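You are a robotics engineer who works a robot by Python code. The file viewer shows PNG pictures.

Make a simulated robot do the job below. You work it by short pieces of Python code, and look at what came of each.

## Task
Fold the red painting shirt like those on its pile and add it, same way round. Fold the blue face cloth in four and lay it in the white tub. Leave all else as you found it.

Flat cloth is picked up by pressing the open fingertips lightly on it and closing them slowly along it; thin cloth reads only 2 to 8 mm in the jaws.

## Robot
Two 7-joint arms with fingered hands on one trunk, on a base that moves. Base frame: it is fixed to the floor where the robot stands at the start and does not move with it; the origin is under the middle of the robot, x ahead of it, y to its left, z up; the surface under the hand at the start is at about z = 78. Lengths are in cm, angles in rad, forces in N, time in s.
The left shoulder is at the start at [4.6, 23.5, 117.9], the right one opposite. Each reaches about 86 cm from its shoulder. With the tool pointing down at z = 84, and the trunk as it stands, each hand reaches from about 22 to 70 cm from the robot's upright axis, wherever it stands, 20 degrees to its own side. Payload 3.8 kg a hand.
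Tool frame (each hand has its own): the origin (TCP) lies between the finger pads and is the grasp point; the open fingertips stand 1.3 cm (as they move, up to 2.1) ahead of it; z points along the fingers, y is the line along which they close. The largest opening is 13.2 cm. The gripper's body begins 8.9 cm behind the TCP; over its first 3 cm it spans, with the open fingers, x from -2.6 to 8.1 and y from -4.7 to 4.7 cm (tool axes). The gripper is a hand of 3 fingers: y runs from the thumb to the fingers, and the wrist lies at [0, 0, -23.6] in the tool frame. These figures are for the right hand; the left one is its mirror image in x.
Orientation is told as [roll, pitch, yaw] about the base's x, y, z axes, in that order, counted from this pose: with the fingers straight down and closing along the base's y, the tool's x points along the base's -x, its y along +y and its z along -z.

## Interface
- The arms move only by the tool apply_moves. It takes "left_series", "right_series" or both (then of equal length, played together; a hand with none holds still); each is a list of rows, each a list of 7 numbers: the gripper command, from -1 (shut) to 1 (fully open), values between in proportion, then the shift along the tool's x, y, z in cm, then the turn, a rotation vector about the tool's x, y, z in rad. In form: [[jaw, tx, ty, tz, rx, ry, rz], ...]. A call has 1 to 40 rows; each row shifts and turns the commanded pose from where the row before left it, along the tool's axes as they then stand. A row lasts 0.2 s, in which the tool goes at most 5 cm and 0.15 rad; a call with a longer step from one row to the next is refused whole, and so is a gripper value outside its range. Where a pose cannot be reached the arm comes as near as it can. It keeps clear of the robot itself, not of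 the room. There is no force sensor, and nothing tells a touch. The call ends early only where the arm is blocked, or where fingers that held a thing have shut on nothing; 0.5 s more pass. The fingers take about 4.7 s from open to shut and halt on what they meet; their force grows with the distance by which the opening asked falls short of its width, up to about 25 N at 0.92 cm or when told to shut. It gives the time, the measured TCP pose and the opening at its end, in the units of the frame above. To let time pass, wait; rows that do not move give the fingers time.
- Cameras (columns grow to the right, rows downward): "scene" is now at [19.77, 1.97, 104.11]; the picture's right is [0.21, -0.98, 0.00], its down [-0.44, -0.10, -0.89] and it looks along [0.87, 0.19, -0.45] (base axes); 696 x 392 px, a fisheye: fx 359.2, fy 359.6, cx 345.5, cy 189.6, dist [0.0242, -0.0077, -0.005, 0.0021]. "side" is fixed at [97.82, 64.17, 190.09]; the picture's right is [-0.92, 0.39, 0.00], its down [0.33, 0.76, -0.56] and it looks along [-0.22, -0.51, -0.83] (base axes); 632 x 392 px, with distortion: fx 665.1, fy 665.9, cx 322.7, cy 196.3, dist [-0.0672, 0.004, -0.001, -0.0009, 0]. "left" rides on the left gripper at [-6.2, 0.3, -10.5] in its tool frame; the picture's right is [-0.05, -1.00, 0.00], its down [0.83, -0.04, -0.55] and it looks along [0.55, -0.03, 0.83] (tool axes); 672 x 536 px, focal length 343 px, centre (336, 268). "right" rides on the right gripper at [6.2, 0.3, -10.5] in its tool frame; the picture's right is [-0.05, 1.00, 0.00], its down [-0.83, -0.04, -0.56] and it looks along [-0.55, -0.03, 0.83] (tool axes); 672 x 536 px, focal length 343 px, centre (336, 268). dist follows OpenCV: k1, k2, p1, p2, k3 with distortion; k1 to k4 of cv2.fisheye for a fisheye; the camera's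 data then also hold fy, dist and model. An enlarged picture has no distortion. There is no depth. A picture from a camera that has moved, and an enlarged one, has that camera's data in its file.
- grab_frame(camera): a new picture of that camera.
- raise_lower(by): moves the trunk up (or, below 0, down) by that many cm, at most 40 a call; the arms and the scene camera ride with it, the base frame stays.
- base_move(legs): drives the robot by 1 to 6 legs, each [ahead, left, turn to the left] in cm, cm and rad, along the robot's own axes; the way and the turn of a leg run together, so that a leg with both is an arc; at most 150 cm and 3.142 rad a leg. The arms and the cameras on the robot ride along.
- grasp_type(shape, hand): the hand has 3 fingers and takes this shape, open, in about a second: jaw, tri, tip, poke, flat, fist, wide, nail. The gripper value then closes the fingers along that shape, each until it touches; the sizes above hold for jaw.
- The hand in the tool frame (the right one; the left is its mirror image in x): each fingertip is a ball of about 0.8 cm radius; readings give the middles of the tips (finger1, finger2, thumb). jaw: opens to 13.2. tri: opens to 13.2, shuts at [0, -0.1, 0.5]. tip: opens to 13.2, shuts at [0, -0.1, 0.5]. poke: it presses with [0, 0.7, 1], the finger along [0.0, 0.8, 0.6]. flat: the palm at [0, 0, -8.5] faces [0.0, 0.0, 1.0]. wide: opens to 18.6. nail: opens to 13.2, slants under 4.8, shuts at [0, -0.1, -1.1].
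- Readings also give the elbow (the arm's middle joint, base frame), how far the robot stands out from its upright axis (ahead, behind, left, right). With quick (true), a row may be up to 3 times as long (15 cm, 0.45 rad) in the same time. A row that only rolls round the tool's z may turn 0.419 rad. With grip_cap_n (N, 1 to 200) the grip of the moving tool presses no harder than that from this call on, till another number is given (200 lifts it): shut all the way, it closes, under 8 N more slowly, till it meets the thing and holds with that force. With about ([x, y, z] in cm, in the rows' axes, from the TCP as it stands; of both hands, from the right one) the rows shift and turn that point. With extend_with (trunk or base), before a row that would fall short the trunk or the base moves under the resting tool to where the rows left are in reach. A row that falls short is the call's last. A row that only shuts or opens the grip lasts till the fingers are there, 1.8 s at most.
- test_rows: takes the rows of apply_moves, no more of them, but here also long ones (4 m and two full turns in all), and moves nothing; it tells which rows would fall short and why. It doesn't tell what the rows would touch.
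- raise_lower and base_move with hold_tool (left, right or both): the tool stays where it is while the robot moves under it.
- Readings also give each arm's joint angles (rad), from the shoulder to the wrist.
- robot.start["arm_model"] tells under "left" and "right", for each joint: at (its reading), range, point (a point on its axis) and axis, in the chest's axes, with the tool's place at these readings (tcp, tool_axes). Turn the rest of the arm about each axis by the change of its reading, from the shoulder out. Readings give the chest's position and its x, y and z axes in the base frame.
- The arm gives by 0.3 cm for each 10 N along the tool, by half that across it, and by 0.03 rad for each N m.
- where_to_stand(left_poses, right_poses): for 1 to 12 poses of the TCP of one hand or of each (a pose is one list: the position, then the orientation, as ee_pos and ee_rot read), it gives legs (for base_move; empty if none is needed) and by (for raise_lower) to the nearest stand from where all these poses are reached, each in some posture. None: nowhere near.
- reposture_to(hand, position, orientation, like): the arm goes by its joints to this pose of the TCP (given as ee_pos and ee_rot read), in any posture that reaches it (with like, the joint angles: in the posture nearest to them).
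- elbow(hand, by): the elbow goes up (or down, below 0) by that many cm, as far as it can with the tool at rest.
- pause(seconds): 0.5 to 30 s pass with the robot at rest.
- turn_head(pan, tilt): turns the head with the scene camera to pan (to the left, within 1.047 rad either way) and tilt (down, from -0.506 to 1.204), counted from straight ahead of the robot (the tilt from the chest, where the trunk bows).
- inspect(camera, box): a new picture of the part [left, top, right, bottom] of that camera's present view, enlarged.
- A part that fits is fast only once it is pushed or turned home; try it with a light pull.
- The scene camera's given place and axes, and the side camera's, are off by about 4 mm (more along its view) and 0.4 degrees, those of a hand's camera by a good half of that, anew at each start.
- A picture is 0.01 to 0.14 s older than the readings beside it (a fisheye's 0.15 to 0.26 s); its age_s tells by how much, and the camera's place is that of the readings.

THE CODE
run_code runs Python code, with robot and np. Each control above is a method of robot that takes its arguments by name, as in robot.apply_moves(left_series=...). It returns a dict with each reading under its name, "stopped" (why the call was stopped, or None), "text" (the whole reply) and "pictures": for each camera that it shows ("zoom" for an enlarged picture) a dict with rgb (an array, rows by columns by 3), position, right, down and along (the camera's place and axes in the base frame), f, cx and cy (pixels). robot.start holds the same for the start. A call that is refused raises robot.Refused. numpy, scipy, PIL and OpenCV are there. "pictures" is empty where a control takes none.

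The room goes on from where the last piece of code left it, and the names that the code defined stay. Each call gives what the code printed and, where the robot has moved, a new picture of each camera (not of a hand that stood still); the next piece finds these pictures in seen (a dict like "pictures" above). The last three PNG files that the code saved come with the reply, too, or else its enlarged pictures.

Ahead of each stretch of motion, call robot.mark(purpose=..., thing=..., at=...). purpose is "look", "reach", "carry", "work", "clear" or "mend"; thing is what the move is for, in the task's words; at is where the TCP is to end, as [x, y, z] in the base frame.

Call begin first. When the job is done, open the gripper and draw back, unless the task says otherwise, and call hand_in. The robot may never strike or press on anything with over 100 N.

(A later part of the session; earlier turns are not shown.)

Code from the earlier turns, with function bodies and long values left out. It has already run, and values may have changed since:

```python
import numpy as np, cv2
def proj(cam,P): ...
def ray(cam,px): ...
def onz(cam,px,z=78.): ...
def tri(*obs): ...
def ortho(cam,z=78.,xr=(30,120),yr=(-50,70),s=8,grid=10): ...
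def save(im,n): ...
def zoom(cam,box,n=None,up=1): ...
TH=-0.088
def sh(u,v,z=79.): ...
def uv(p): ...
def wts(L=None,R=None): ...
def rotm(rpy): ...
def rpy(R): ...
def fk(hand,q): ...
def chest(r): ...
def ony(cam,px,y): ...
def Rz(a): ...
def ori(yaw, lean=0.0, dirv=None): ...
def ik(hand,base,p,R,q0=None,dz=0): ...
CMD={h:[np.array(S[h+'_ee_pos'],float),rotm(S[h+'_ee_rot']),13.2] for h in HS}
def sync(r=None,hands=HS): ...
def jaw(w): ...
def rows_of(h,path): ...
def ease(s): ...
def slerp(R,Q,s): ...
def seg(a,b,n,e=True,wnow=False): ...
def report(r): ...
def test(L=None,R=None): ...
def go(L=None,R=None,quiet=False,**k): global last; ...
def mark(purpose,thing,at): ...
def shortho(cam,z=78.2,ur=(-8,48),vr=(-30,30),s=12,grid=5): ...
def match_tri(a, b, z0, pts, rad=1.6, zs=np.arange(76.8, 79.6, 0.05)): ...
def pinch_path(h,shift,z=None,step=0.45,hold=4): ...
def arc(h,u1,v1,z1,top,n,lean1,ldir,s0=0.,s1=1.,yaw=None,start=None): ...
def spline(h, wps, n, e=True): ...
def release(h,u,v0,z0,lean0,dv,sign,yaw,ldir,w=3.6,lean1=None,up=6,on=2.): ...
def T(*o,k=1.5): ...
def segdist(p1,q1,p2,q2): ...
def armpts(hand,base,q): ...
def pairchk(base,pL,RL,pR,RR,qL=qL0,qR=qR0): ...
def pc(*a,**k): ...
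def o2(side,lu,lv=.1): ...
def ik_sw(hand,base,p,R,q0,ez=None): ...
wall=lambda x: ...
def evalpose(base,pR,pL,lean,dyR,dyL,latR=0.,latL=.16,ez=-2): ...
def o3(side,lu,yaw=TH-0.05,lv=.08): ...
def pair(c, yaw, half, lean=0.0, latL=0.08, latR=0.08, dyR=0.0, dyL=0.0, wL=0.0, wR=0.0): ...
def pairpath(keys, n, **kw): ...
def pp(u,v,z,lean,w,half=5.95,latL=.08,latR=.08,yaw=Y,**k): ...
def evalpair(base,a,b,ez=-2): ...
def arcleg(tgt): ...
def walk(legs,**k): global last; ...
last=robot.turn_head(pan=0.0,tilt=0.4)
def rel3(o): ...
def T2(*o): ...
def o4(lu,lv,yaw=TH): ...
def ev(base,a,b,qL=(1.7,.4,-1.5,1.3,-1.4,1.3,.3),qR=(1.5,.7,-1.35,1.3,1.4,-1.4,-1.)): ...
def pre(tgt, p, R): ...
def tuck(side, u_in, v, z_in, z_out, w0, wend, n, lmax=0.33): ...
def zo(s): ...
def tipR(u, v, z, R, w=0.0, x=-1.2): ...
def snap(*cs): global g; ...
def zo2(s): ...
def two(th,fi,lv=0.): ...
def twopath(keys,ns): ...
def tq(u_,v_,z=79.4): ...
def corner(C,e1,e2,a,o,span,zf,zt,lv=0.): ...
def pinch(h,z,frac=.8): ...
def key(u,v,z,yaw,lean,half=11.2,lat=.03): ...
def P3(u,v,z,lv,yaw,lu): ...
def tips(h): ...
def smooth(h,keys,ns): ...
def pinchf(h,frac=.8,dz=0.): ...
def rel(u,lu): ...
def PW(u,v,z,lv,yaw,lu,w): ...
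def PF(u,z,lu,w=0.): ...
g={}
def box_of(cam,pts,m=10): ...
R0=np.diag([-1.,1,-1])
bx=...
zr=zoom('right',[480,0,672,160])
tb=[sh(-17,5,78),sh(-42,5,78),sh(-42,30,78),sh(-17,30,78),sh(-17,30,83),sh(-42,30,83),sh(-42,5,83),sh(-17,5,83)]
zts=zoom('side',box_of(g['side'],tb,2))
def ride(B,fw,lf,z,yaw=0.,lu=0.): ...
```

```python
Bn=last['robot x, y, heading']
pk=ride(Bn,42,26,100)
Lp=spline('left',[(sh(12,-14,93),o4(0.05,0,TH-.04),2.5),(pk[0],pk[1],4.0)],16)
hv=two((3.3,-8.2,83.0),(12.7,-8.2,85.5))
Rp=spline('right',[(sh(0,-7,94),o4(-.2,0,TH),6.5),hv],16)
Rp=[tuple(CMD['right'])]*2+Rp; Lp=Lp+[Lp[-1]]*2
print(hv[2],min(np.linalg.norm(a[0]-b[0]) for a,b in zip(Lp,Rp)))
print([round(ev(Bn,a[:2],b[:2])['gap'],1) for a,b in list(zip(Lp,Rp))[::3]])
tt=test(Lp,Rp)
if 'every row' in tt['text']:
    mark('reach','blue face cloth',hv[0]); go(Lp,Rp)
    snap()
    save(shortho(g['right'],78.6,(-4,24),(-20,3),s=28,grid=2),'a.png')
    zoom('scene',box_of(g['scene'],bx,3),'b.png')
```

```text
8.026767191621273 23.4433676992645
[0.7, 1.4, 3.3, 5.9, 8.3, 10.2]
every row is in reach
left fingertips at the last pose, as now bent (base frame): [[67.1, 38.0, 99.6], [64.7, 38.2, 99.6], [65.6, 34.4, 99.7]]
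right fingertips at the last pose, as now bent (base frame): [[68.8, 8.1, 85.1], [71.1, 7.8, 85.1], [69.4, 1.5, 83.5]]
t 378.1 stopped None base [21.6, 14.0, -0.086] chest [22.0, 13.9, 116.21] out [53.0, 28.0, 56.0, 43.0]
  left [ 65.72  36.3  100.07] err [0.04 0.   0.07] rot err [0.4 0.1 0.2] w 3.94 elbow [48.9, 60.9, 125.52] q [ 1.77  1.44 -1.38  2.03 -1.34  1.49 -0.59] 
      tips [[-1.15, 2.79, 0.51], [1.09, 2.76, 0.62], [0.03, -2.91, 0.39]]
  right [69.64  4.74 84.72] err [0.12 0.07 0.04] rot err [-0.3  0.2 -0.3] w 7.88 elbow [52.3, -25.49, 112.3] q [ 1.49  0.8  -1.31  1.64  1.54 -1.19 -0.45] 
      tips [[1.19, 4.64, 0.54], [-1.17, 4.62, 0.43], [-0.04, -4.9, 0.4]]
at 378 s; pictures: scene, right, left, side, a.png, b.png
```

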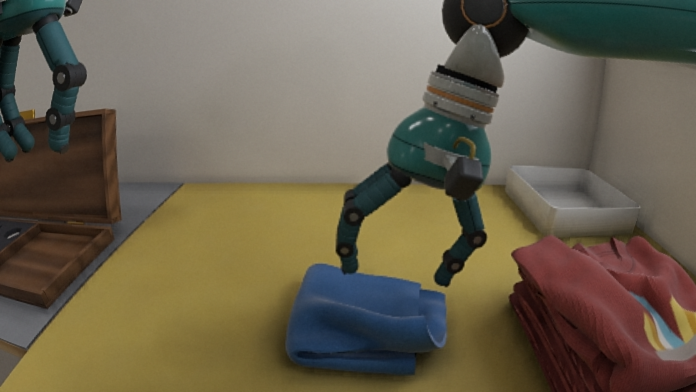

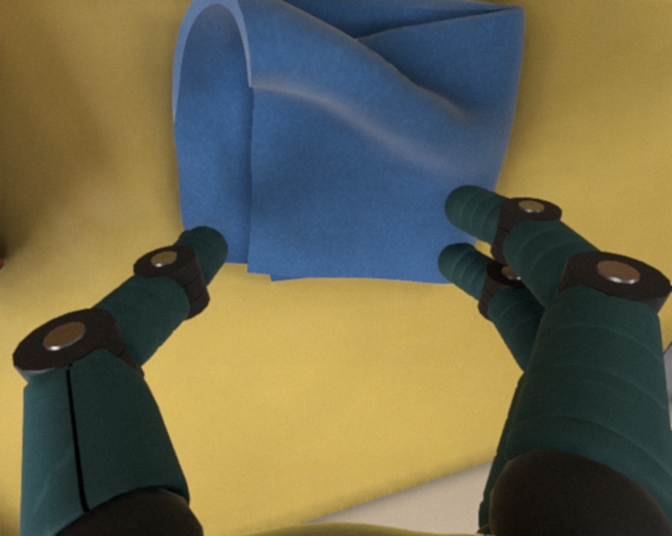

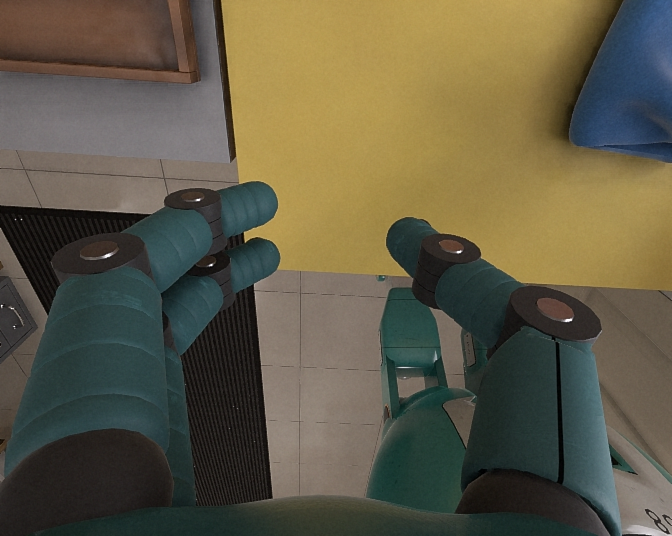

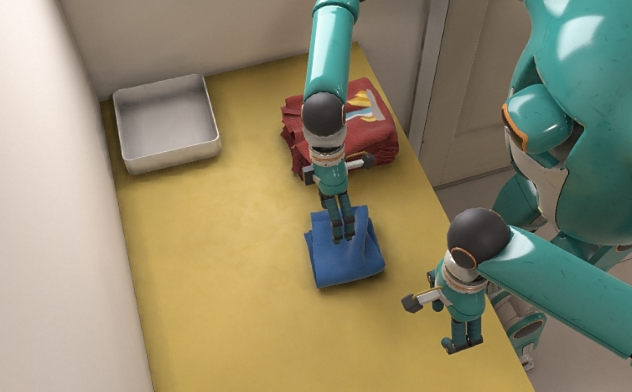

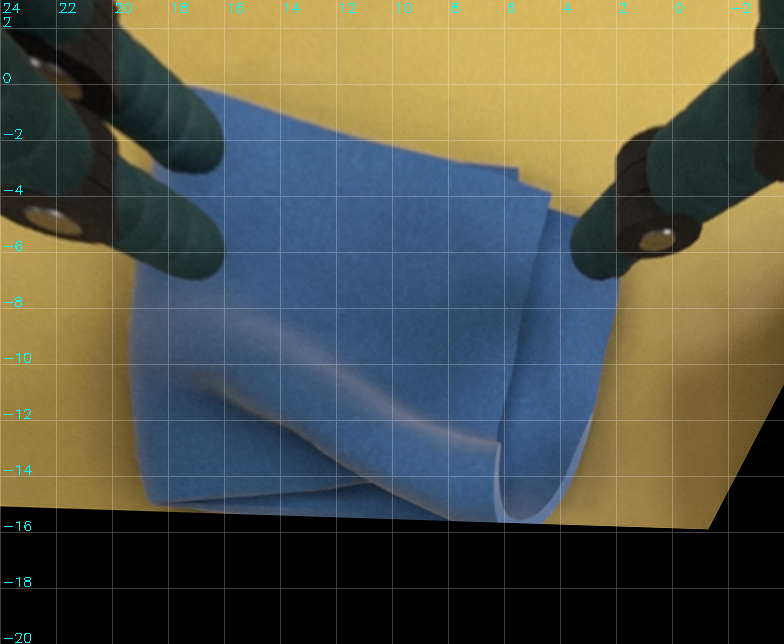

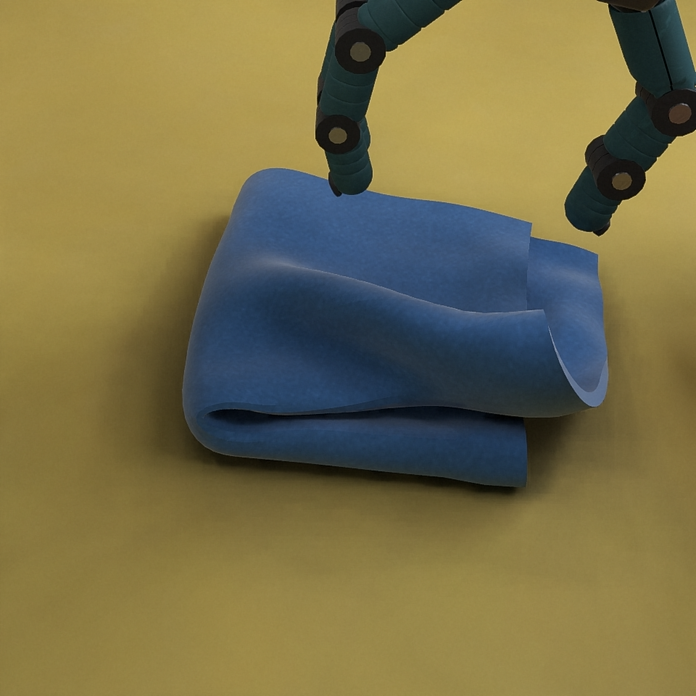

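```python
ks=[(2.6,-7.8,80.2, 11.7,-7.8,83.5),(2.6,-7.8,79.0, 11.7,-7.8,82.3),(2.6,-7.8,78.98, 11.7,-7.8,82.3),(4.4,-5.7,78.98, 13.5,-5.7,82.3),(4.4,-5.7,78.98, 13.5,-5.7,82.3),(4.2,-5.7,80.5, 13.3,-5.7,83.8),(6.0,-6.3,83.5, 15.3,-6.3,86.0)]
Rp=smooth('right',ks,[3,3,1,7,1,2,3])
tt=test(None,Rp)
if 'every row' in tt['text']:
    mark('work','blue face cloth',two(ks[3][:3],ks[3][3:])[0]); go(None,Rp)
    snap()
    save(shortho(g['right'],78.8,(-2,24),(-18,3),s=28,grid=2),'a.png')
    zoom('scene',box_of(g['scene'],bx,3),'b.png')
    zd=zoom('side',box_of(g['side'],bx,3)); save(shortho(zd,79.2,(0,25),(-20,3),s=30,grid=2),'c.png')
```

```text
every row is in reach
right fingertips at the last pose, as now bent (base frame): [[71.0, 11.9, 85.9], [73.4, 11.7, 85.9], [71.4, 2.6, 83.5]]
t 382.5 stopped None base [21.6, 14.0, -0.086] chest [21.97, 13.91, 116.25] out [55.0, 28.0, 56.0, 40.0]
  left [ 65.73  36.29 100.07] err [ 0.05 -0.01  0.07] rot err [0.2 0.1 0.2] w 3.94 elbow [48.9, 60.9, 125.52] q [ 1.77  1.43 -1.38  2.03 -1.34  1.49 -0.59] 
      tips [[-1.15, 2.79, 0.51], [1.09, 2.76, 0.62], [0.03, -2.91, 0.39]]
  right [71.69  7.14 85.21] err [ 0.04 -0.01  0.03] rot err [-0.3  0.   0.4] w 7.96 elbow [53.6, -22.82, 112.39] q [ 1.53  0.71 -1.31  1.51  1.56 -1.2  -0.48] 
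      tips [[1.21, 4.74, 0.49], [-1.25, 4.8, 0.44], [-0.04, -4.9, 0.4]]
at 383 s; pictures: scene, right, side, a.png, b.png, c.png
```

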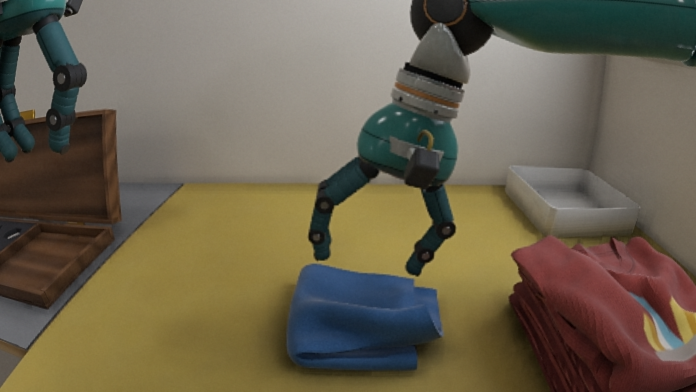

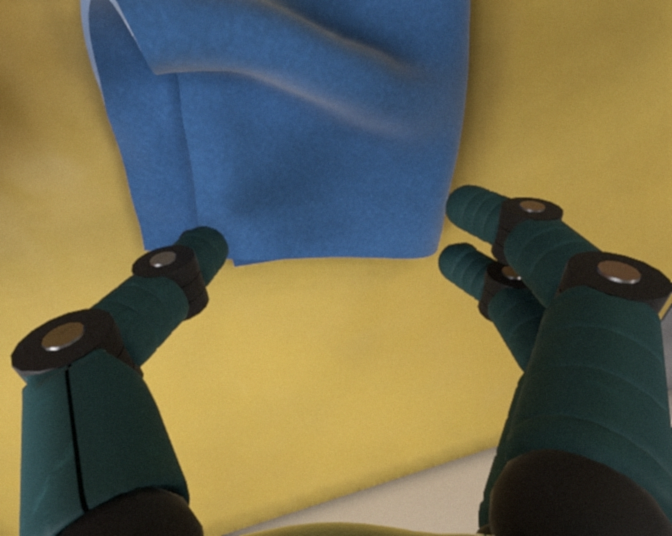

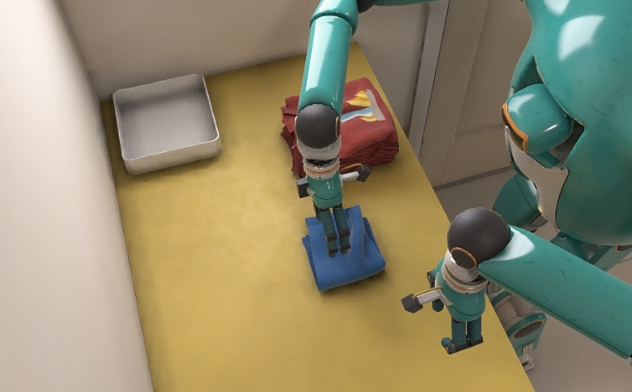

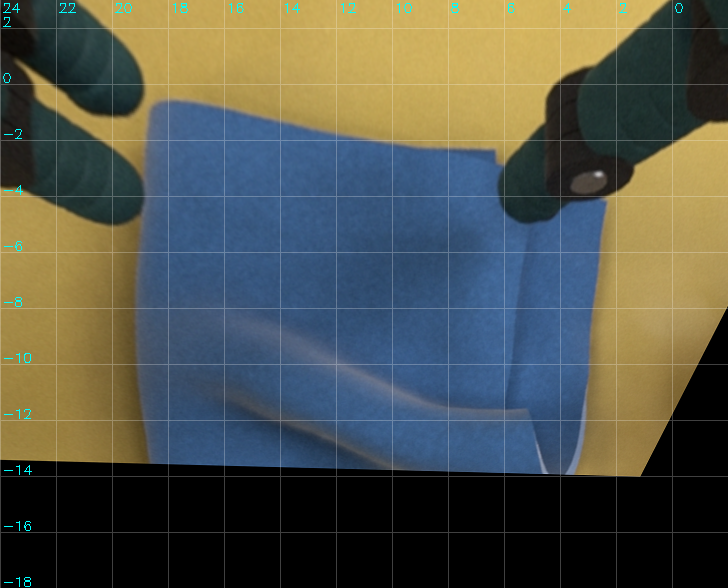

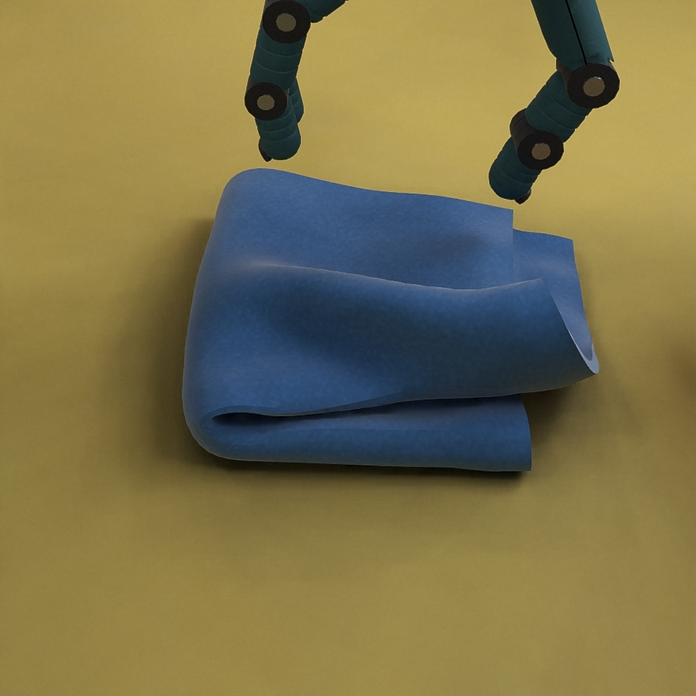

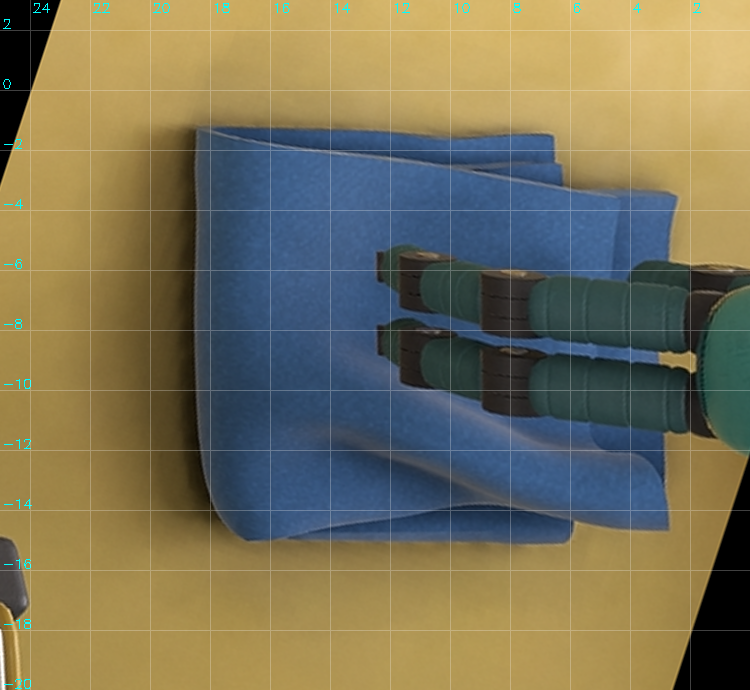

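```python
ks=[(12.2,-7.7,83.3, 20.0,-7.7,83.0),(13.3,-8.0,81.6, 20.9,-8.0,80.2),(13.3,-8.0,80.2, 20.9,-8.0,78.65)]
Rp=twopath([tips('right')]+ks,[5,3,4])
Rp+=[Rp[-1]]
tt=test(None,Rp)
if 'every row' in tt['text']:
    mark('reach','blue face cloth',Rp[-1][0]); go(None,Rp)
    snap()
    zoom('scene',box_of(g['scene'],bx,3),'b.png')
```

```text
every row is in reach
right fingertips at the last pose, as now bent (base frame): [[69.9, 18.6, 78.4], [72.3, 18.4, 78.4], [70.2, 9.1, 80.5]]
t 385.4 stopped None base [21.6, 14.0, -0.086] chest [22.01, 13.9, 116.17] out [53.0, 28.0, 56.0, 31.0]
  left [ 65.7   36.29 100.03] err [ 0.02 -0.01  0.03] rot err [0.2 0.1 0.2] w 3.94 elbow [48.89, 60.91, 125.38] q [ 1.77  1.44 -1.38  2.03 -1.34  1.49 -0.59] 
      tips [[-1.15, 2.79, 0.51], [1.09, 2.76, 0.62], [0.03, -2.91, 0.39]]
  right [70.67 14.02 80.05] err [0.13 0.09 0.18] rot err [0.  0.2 0.2] w 6.01 elbow [55.91, -5.61, 111.7] q [ 1.69  0.2  -1.54  1.04  1.49 -1.47 -0.36] 
      tips [[1.21, 3.81, 0.45], [-1.22, 3.68, 0.53], [-0.08, -3.89, 0.4]]
at 385 s; pictures: scene, right, side, b.png
```

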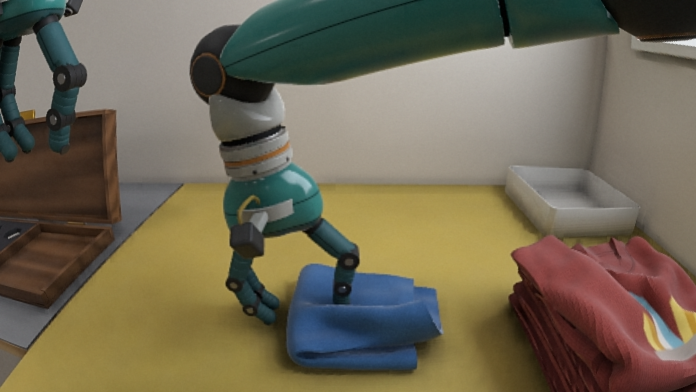

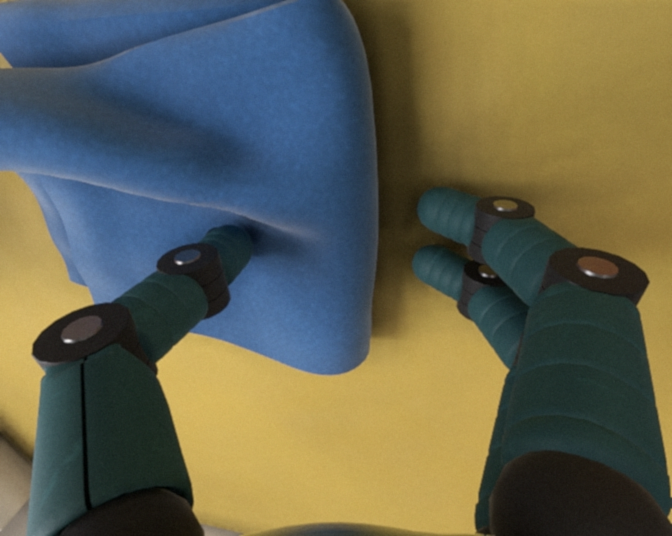

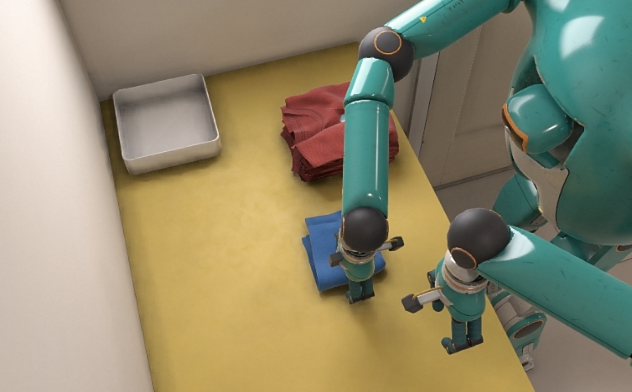

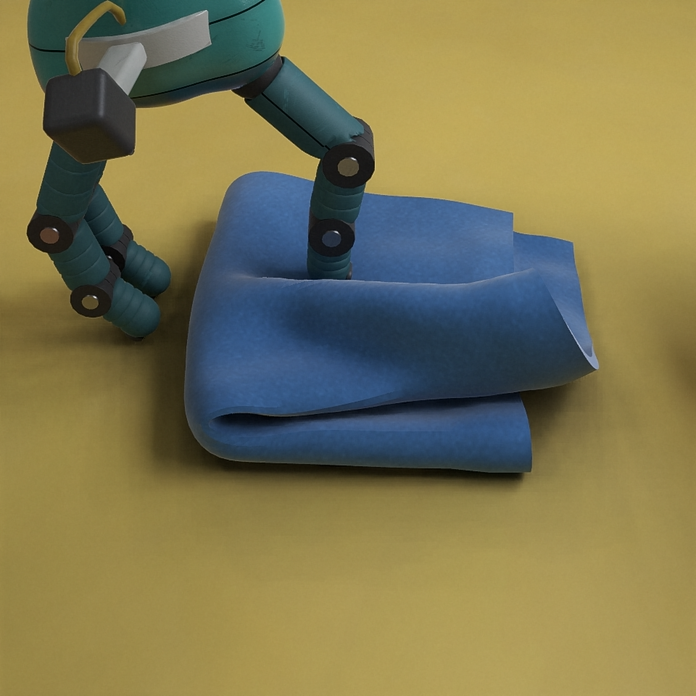

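```python
ks=[(13.3,-8.0,80.15, 18.5,-8.0,78.65),(13.3,-8.0,80.15, 17.1,-8.0,78.7),(13.3,-8.0,80.2, 16.8,-8.0,79.6)]
Rp=smooth('right',ks,[7,5,3])
Rp+=[(Rp[-1][0],Rp[-1][1],0.)]*2
print([round(r[2],2) for r in Rp], np.abs(np.array(rows_of('right',Rp))[:,4:]).max())
tt=test(None,Rp)
if 'every row' in tt['text']:
    mark('reach','blue face cloth',Rp[-1][0]); go(None,Rp)
    snap()
    zoom('scene',box_of(g['scene'],bx,3),'b.png'); zoom('side',box_of(g['side'],bx,3),'c.png')
```

```text
[np.float64(5.72), np.float64(5.39), np.float64(5.05), np.float64(4.72), np.float64(4.38), np.float64(4.05), np.float64(3.71), np.float64(3.44), np.float64(3.17), np.float64(2.91), np.float64(2.64), np.float64(2.37), np.float64(2.2), np.float64(2.02), np.float64(1.85), 0.0, 0.0] 0.0649159094795315
every row is in reach
right fingertips at the last pose, as now bent (base frame): [[69.6, 15.6, 79.2], [72.0, 15.3, 79.2], [70.2, 8.0, 80.6]]
t 389.5 stopped None base [21.6, 14.0, -0.086] chest [22.03, 13.89, 116.17] out [53.0, 28.0, 56.0, 31.0]
  left [ 65.71  36.3  100.1 ] err [0.03 0.   0.1 ] rot err [0.2 0.1 0.2] w 3.94 elbow [48.91, 60.9, 125.5] q [ 1.78  1.44 -1.38  2.03 -1.34  1.49 -0.59] 
      tips [[-1.15, 2.79, 0.51], [1.09, 2.76, 0.62], [0.03, -2.91, 0.39]]
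  right [70.47 11.87 80.42] err [ 0.11 -0.    0.08] rot err [-0.3  0.2  0.1] w 1.79 elbow [56.3, -8.79, 111.9] q [ 1.67  0.29 -1.52  1.17  1.47 -1.46 -0.33] 
      tips [[1.2, 1.21, 0.41], [-1.17, 1.44, 0.41], [-0.05, -1.42, 0.22]]
at 390 s; pictures: scene, right, side, b.png, c.png
```

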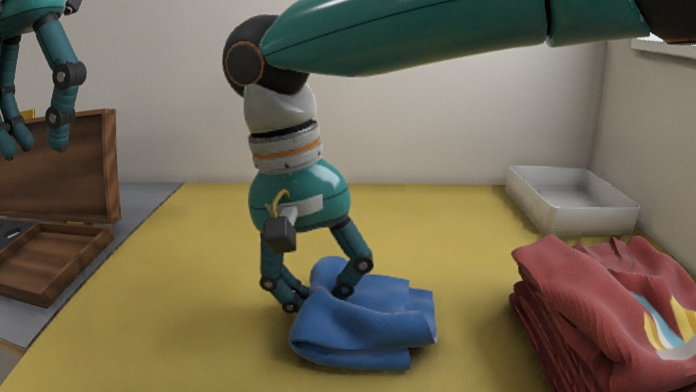

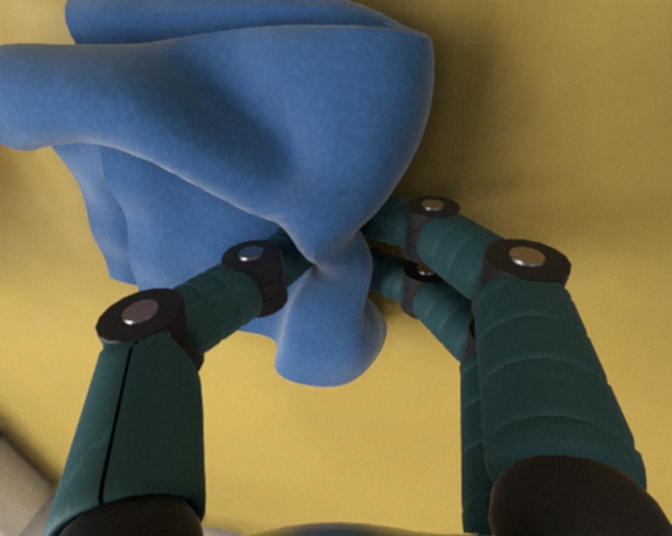

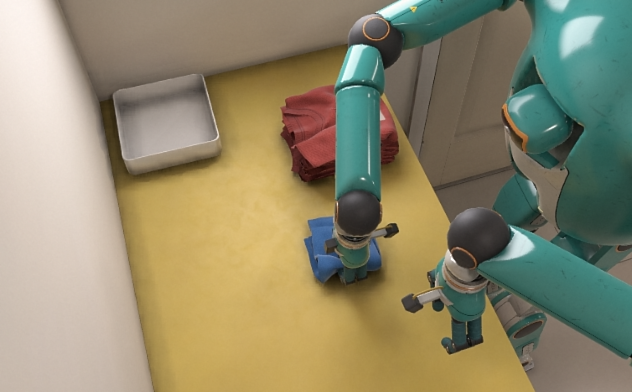

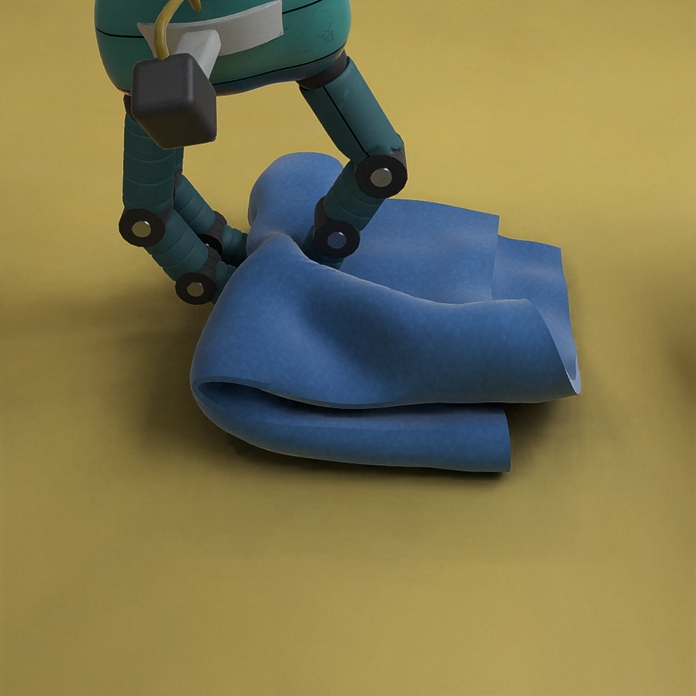

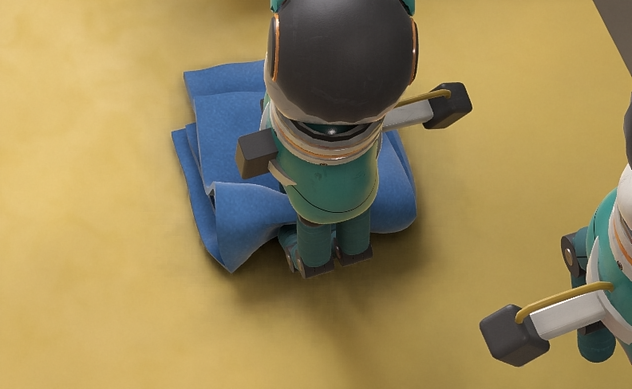

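```python
Rp=spline('right',[(sh(14.3,-8,85),o4(.17,0,TH),0.),(sh(11.5,-7.5,92),o4(.12,0,TH),0.),(sh(10,-6,98),o4(.1,0,TH),0.)],16)
tt=test(None,Rp)
if 'every row' in tt['text']:
    mark('carry','blue face cloth',Rp[-1][0]); go(None,Rp)
    snap()
    bx2=[sh(0,-16,80),sh(20,-16,80),sh(20,4,80),sh(0,4,80),sh(0,-16,101),sh(20,-16,101),sh(10,4,101)]
    zs=zoom('scene',box_of(g['scene'],bx2,3),'b.png'); zd=zoom('side',box_of(g['side'],bx2,3),'c.png')
```

```text
every row is in reach
right fingertips at the last pose, as now bent (base frame): [[71.0, 8.0, 97.5], [73.4, 7.8, 97.5], [71.9, 5.2, 98.0]]
t 393.2 stopped None base [21.6, 14.0, -0.086] chest [21.99, 13.9, 116.24] out [56.0, 28.0, 56.0, 33.0]
  left [ 65.72  36.3  100.08] err [0.04 0.   0.08] rot err [0.2 0.1 0.2] w 3.94 elbow [48.91, 60.9, 125.5] q [ 1.77  1.44 -1.38  2.03 -1.34  1.49 -0.59] 
      tips [[-1.15, 2.79, 0.51], [1.09, 2.76, 0.62], [0.03, -2.91, 0.39]]
  right [72.01  6.58 98.  ] err [ 0.11 -0.01  0.  ] rot err [-0.7  0.1  0.1] w 1.76 elbow [55.91, -16.0, 121.7] q [ 1.86  0.59 -1.35  1.38  1.66 -1.65 -0.39] 
      tips [[1.2, 1.21, 0.41], [-1.17, 1.44, 0.41], [-0.05, -1.42, 0.22]]
at 393 s; pictures: scene, right, side, b.png, c.png
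```

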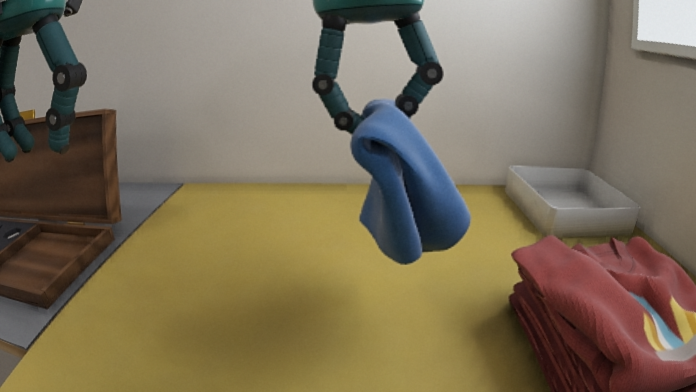

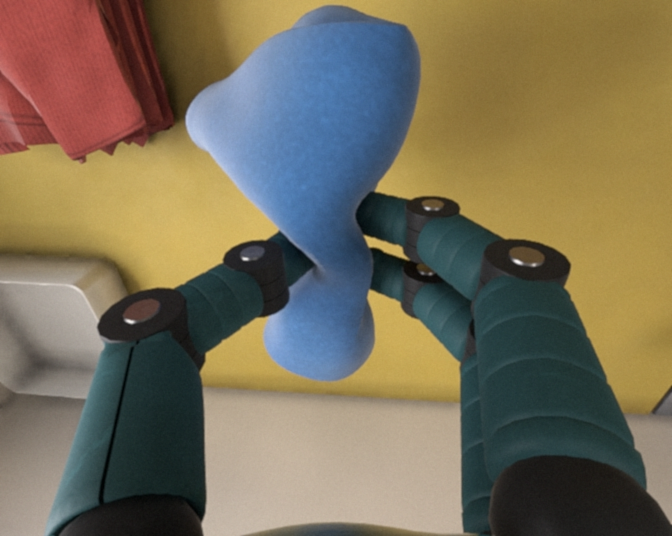

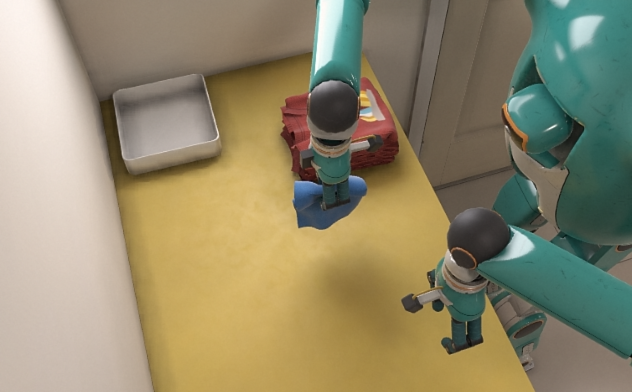

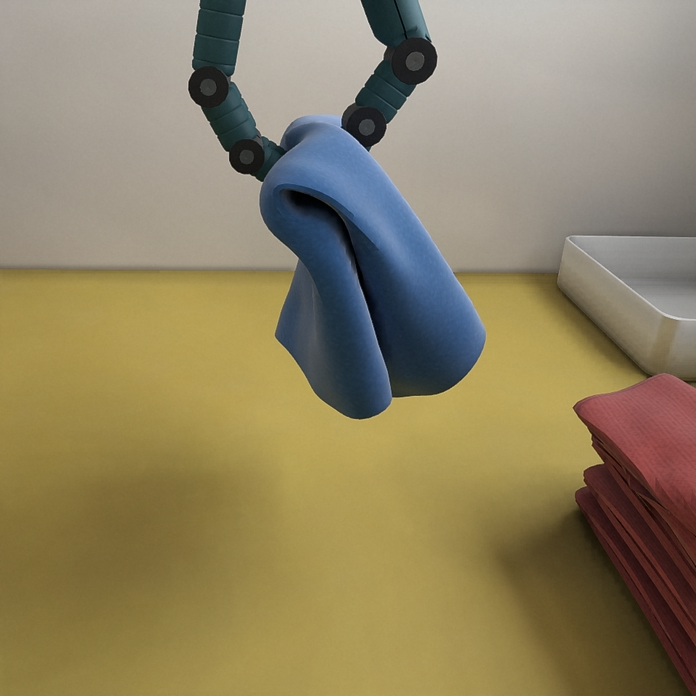

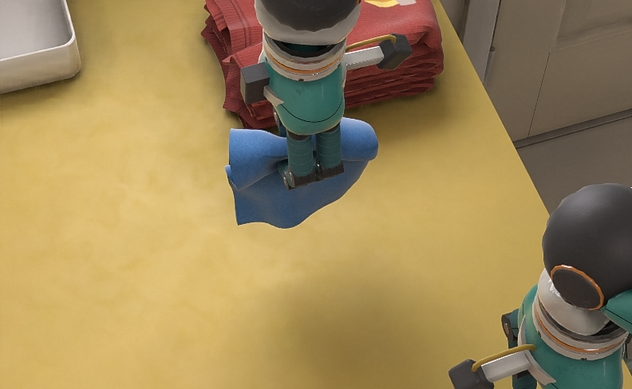

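```python
print('L1 far',T2((zs,(276,335),1),(zd,(237,224),1)))
print('fold far top',T2((zs,(312,118),1),(zd,(231,140),1)))
print('fold near',T2((zs,(283,190),1),(zd,(378,150),1)), T2((zs,(283,190),1),(g['right'],(405,30),1)))
print('tube',T2((zs,(484,340),1),(g['right'],(187,118),1)))
print('lower near',T2((zs,(365,410),1),(g['right'],(328,8),1)))
print('L1 mid',T2((zs,(310,385),1),(zd,(283,228),1)))
def evp(B,ps):
    Lpk=ride(B,42,26,100); return [(lambda e:(e['eR'],e['elR'],e['gap']))(ev(B,Lpk,p)) for p in ps]
ps=[(sh(-31,17.6,97),o4(.35,0,TH)),(sh(-31.5,17.6,92),o4(.45,0,TH)),(sh(-29,17.6,87),o4(.55,0,TH)),(sh(-26.3,17.6,84),o4(.6,0,TH)),(sh(-23,17.6,87),o4(.5,0,TH))]
for B in [(37,8,-.33),(37,6,-.33),(37,4,-.33),(37,8,-.28),(37,10,-.3),(36,6,-.3),(35,6,-.25),(35,4,-.28),(33,4,-.2),(31,2,-.15),(30,0,-.09)]:
    print(B,evp(B,ps))
```

```text
L1 far (array([10.05, -0.72, 86.58]), [1.38, 1.38])
fold far top (array([ 8.95, -0.45, 99.34]), [0.59, 0.59])
fold near (array([ 11.73, -11.94,  97.9 ]), [0.21, 0.21]) (array([ 11.8 , -12.15,  98.09]), [0.23, 0.23])
tube (array([ 1.44, -8.96, 89.87]), [0.13, 0.13])
lower near (array([  8.48, -13.33,  88.76]), [0.53, 0.53])
L1 mid (array([ 9.25, -4.65, 84.7 ]), [0.16, 0.16])
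(37, 8, -0.33) [(0.0, 0.72, 7.27), (0.0, 0.72, 8.04), (0.0, 0.66, 11.36), (0.0, 0.53, 15.2), (0.0, 0.65, 14.04)]
(37, 6, -0.33) [(0.0, 0.77, 5.6), (0.0, 0.76, 6.48), (0.0, 0.68, 10.05), (0.0, 0.54, 14.11), (0.0, 0.66, 13.08)]
(37, 4, -0.33) [(0.0, 0.8, 4.1), (0.0, 0.79, 5.08), (0.0, 0.69, 8.89), (0.0, 0.54, 13.21), (0.0, 0.65, 12.27)]
(37, 8, -0.28) [(0.0, 0.85, 5.3), (0.0, 0.85, 6.08), (0.0, 0.8, 9.18), (0.0, 0.71, 12.49), (0.0, 0.8, 11.86)]
(37, 10, -0.3) [(0.0, 0.75, 7.77), (0.0, 0.76, 8.44), (0.0, 0.72, 11.38), (0.0, 0.63, 14.64), (0.0, 0.74, 13.73)]
(36, 6, -0.3) [(0.0, 0.73, 6.01), (0.0, 0.73, 6.9), (0.0, 0.64, 10.57), (0.0, 0.49, 14.9), (0.0, 0.61, 13.65)]
(35, 6, -0.25) [(0.0, 0.76, 5.6), (0.0, 0.76, 6.48), (0.0, 0.67, 10.09), (0.0, 0.53, 14.24), (0.0, 0.64, 13.17)]
(35, 4, -0.28) [(0.0, 0.71, 5.35), (0.0, 0.7, 6.36), (0.0, 0.58, 10.53), (0.0, 0.33, 16.32), (0.0, 0.51, 14.19)]
(33, 4, -0.2) [(0.0, 0.7, 5.43), (0.0, 0.69, 6.44), (0.0, 0.57, 10.66), (0.0, 0.29, 16.89), (0.0, 0.5, 14.39)]
(31, 2, -0.15) [(0.0, 0.63, 5.61), (0.0, 0.6, 6.78), (0.0, 0.41, 12.22), (0.5, 0.19, 17.39), (0.11, 0.19, 18.15)]
(30, 0, -0.09) [(0.0, 0.71, 3.47), (0.0, 0.68, 4.69), (0.0, 0.5, 9.81), (0.31, 0.19, 16.52), (0.0, 0.29, 15.8)]
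at 393 s; pictures: none, as the robot has not moved
```

```python
LV=-0.1
def PT(u,z,lu,w=0.,v=18.0,lv=LV): return (sh(u,v,z),o4(lu,lv,TH),w)
ps=[PT(-28.3,99,.15)[:2],PT(-28.3,91,.15)[:2],PT(-34.5,92.3,.15)[:2],PT(-31,89.5,.3)[:2],PT(-26,84.5,.6)[:2],PT(-22.5,87,.5)[:2]]
for B in [(37,10,-.36),(35,10,-.33),(34,10,-.3),(34,12,-.3),(33,12,-.27),(32,10,-.24),(32,12,-.22),(31,10,-.18),(30,10,-.14),(30,12,-.1),(29,10,-.09)]:
    print(B,evp(B,ps))
zoom('side',[400,0,632,392],'a.png')
save(g['left']['rgb'],'b.png')
```

```text
(37, 10, -0.36) [(0.0, 0.76, 6.84), (0.0, 0.76, 6.71), (0.0, 0.57, 6.48), (0.0, 0.75, 7.19), (0.0, 0.69, 13.89), (0.0, 0.78, 13.37)]
(35, 10, -0.33) [(0.0, 0.59, 9.16), (0.0, 0.6, 8.98), (0.01, 0.19, 12.02), (0.0, 0.59, 9.51), (0.0, 0.49, 16.85), (0.0, 0.62, 15.71)]
(34, 10, -0.3) [(0.0, 0.55, 9.76), (0.0, 0.56, 9.55), (0.17, 0.19, 12.01), (0.0, 0.55, 10.1), (0.0, 0.43, 17.79), (0.0, 0.57, 16.33)]
(34, 12, -0.3) [(0.0, 0.43, 12.58), (0.0, 0.45, 12.28), (0.65, 0.19, 13.08), (0.0, 0.44, 12.82), (0.0, 0.38, 19.5), (0.0, 0.55, 17.58)]
(33, 12, -0.27) [(0.0, 0.35, 13.81), (0.0, 0.38, 13.36), (0.8, 0.19, 13.07), (0.0, 0.36, 13.97), (0.0, 0.23, 22.01), (0.0, 0.5, 18.34)]
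(32, 10, -0.24) [(0.0, 0.44, 11.36), (0.0, 0.46, 11.05), (0.48, 0.19, 11.99), (0.0, 0.44, 11.69), (0.06, 0.19, 21.42), (0.0, 0.47, 17.9)]
(32, 12, -0.22) [(0.0, 0.42, 12.7), (0.0, 0.44, 12.36), (0.66, 0.19, 13.01), (0.0, 0.43, 12.91), (0.0, 0.36, 19.78), (0.0, 0.54, 17.7)]
(31, 10, -0.18) [(0.0, 0.54, 9.92), (0.0, 0.55, 9.68), (0.21, 0.19, 11.94), (0.0, 0.54, 10.24), (0.0, 0.4, 18.16), (0.0, 0.56, 16.53)]
(30, 10, -0.14) [(0.0, 0.53, 10.07), (0.0, 0.54, 9.82), (0.24, 0.19, 11.96), (0.0, 0.53, 10.38), (0.0, 0.39, 18.35), (0.0, 0.55, 16.65)]
(30, 12, -0.1) [(0.0, 0.59, 10.21), (0.0, 0.6, 9.98), (0.15, 0.19, 12.98), (0.0, 0.59, 10.44), (0.0, 0.56, 16.66), (0.0, 0.68, 15.72)]
(29, 10, -0.09) [(0.0, 0.56, 9.65), (0.0, 0.57, 9.41), (0.14, 0.19, 11.99), (0.0, 0.56, 9.95), (0.0, 0.44, 17.54), (0.0, 0.58, 16.18)]
at 393 s; pictures: a.png, b.png
```

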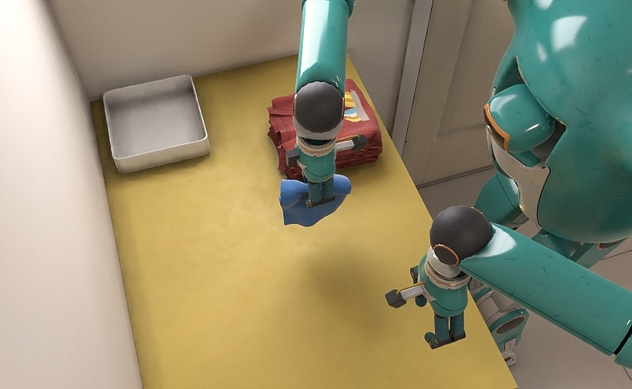

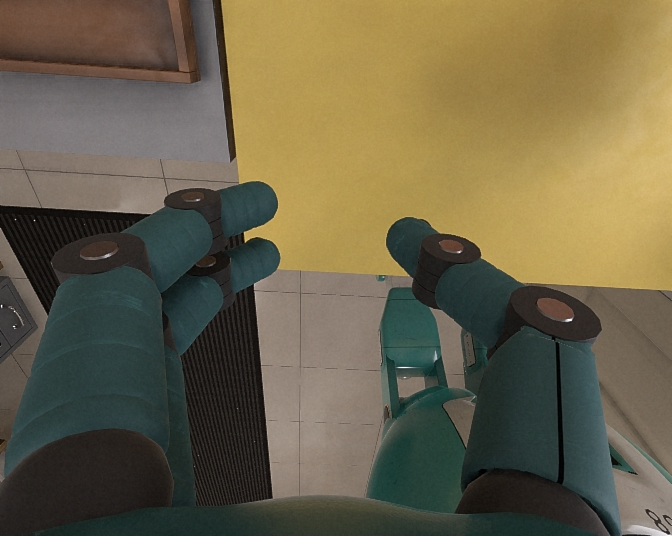

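```python
for B in [(31,11,-.09),(31.5,11.5,-.09),(31.5,13,-.086),(32.5,13,-.086)]: print(B,evp(B,ps))
mark('carry','blue face cloth',sh(-28.3,18,99))
walk([arcleg((31.5,13.0,-.086))])
Bn=last['robot x, y, heading']; print(evp(Bn,ps)); print(uv(CMD['right'][0]))
```

```text
(31, 11, -0.09) [(0.0, 0.78, 6.88), (0.0, 0.79, 6.72), (0.0, 0.59, 6.52), (0.0, 0.78, 7.16), (0.0, 0.74, 13.48), (0.0, 0.82, 13.06)]
(31.5, 11.5, -0.09) [(0.0, 0.81, 6.64), (0.0, 0.82, 6.48), (0.0, 0.64, 6.2), (0.0, 0.82, 6.91), (0.0, 0.79, 13.0), (0.0, 0.87, 12.64)]
(31.5, 13, -0.086) [(0.0, 0.77, 8.01), (0.0, 0.78, 7.84), (0.0, 0.55, 8.18), (0.0, 0.78, 8.23), (0.0, 0.79, 13.83), (0.0, 0.87, 13.4)]
(32.5, 13, -0.086) [(0.0, 0.87, 6.64), (0.0, 0.88, 6.49), (0.0, 0.69, 6.25), (0.0, 0.88, 6.88), (0.0, 0.88, 12.42), (0.0, 0.96, 12.14)]
[[9.94930638838655, -0.14595338300488853, 0.0]] []
t 394.3 stopped None base [31.9, 12.74, -0.094] chest [32.56, 12.84, 116.24] out [56.0, 28.0, 56.0, 33.0]
  left [76.24 35.27 99.92] err [10.56 -1.03 -0.08] rot err [0.3 0.7 0.2] w 3.94 elbow [59.02, 59.81, 125.51] q [ 1.77  1.43 -1.38  2.03 -1.34  1.49 -0.59] 
      tips [[-1.15, 2.79, 0.51], [1.09, 2.76, 0.62], [0.03, -2.91, 0.39]]
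  right [82.52  5.56 97.85] err [10.62 -1.03 -0.15] rot err [ 0.2  0.5 -0.1] w 1.76 elbow [66.0, -17.21, 121.6] q [ 1.86  0.59 -1.34  1.38  1.66 -1.65 -0.39] 
      tips [[1.2, 1.21, 0.41], [-1.17, 1.44, 0.41], [-0.05, -1.42, 0.22]]
[(0.0, 0.81, 7.42), (0.0, 0.81, 7.26), (0.0, 0.6, 7.31), (0.0, 0.81, 7.66), (0.0, 0.81, 13.33), (0.0, 0.89, 12.95)]
[9.91 4.67]
at 394 s; pictures: scene, right, left, side
```

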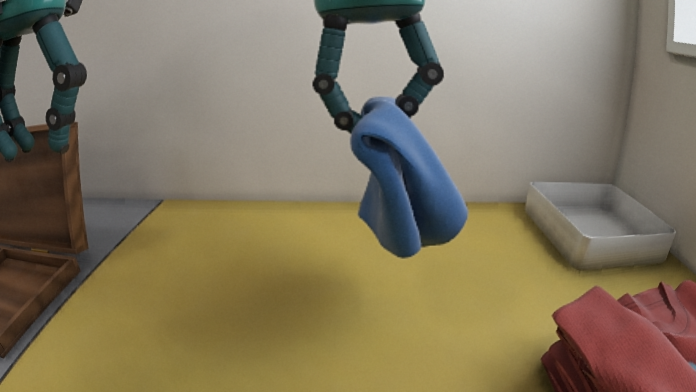

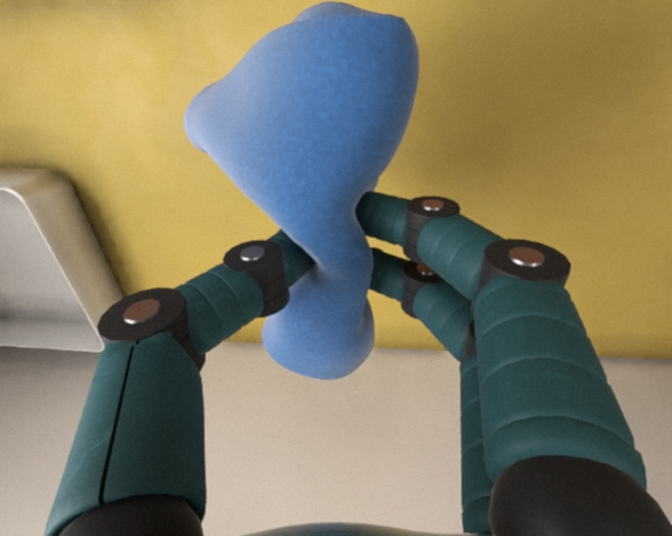

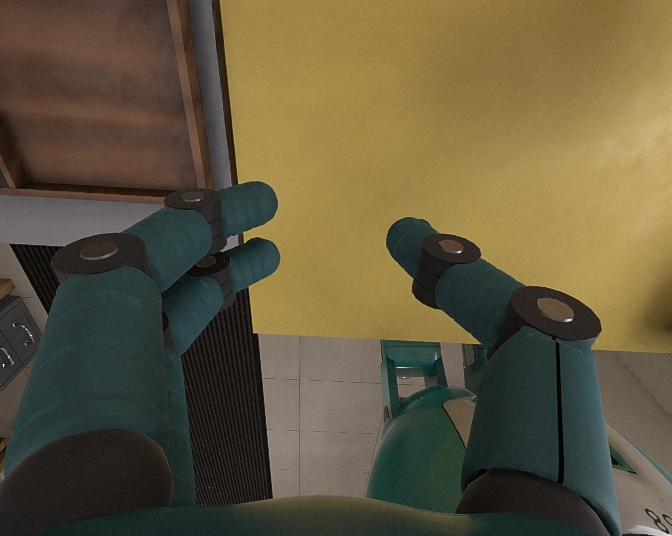

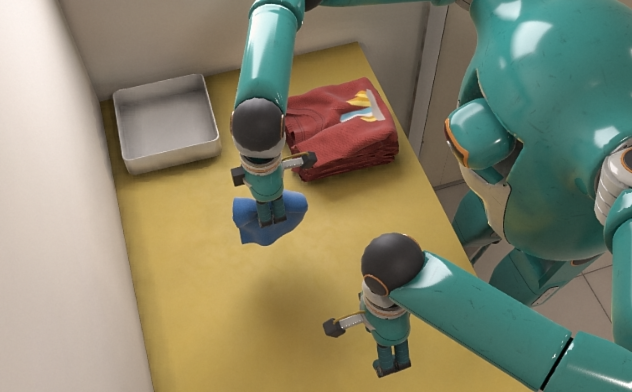

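```python
Rp=spline('right',[PT(-5,98.8,.13,v=14,lv=-.05),PT(-20,99,.15,v=17.8),PT(-27,98.3,.15),PT(-28.2,93,.15)],26)
print([ev(Bn,ride(Bn,42,26,100),r[:2])['gap'] for r in Rp[::2]])
print([(round(uv(r[0])[0],1),round(r[0][2],1)) for r in Rp[12:]])
tt=test(None,Rp)
if 'every row' in tt['text']:
    mark('carry','blue face cloth',Rp[-1][0]); go(None,Rp)
    snap()
    tb2=[sh(-16,5,78),sh(-42,5,78),sh(-42,30,78),sh(-16,30,78),sh(-28,30,97),sh(-42,10,97),sh(-20,10,97)]
    zs=zoom('scene',box_of(g['scene'],tb2,2),'b.png'); zd=zoom('side',box_of(g['side'],tb2,2),'c.png')
    e=last['right_elbow']; print('gap',e[1]-7.5-wall(e[0]))
```

```text
[20.66, 19.84, 18.81, 17.62, 16.25, 14.62, 12.93, 11.43, 10.0, 8.6, 7.64, 7.32, 7.16]
[(np.float64(-9.6), np.float64(98.9)), (np.float64(-11.7), np.float64(98.9)), (np.float64(-13.9), np.float64(99.0)), (np.float64(-16.1), np.float64(99.0)), (np.float64(-18.2), np.float64(99.0)), (np.float64(-20.3), np.float64(99.0)), (np.float64(-22.7), np.float64(98.9)), (np.float64(-24.9), np.float64(98.7)), (np.float64(-26.5), np.float64(98.5)), (np.float64(-27.3), np.float64(98.0)), (np.float64(-27.7), np.float64(96.9)), (np.float64(-28.0), np.float64(95.5)), (np.float64(-28.2), np.float64(94.1)), (np.float64(-28.2), np.float64(93.0))]
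every row is in reach
right fingertips at the last pose, as now bent (base frame): [[91.1, -32.3, 92.5], [93.5, -32.4, 92.8], [92.0, -35.0, 93.3]]
t 401.9 stopped None base [31.9, 12.74, -0.094] chest [32.12, 12.86, 116.26] out [67.0, 28.0, 56.0, 48.0]
  left [ 75.82  35.26 100.1 ] err [-0.42 -0.01  0.18] rot err [-0.  -0.5  0. ] w 3.94 elbow [59.02, 59.81, 125.51] q [ 1.77  1.44 -1.38  2.03 -1.34  1.49 -0.59] 
      tips [[-1.15, 2.79, 0.51], [1.09, 2.76, 0.62], [0.03, -2.91, 0.39]]
  right [ 92.09 -33.57  93.21] err [-0.36  0.    0.21] rot err [-0.  -0.6 -0.1] w 1.76 elbow [60.1, -30.8, 118.41] q [ 1.62  1.01 -1.37  0.88  1.53 -1.42 -1.33] 
      tips [[1.2, 1.21, 0.41], [-1.17, 1.44, 0.41], [-0.05, -1.42, 0.22]]
gap 6.488300000000002
at 402 s; pictures: scene, right, side, b.png, c.png
```

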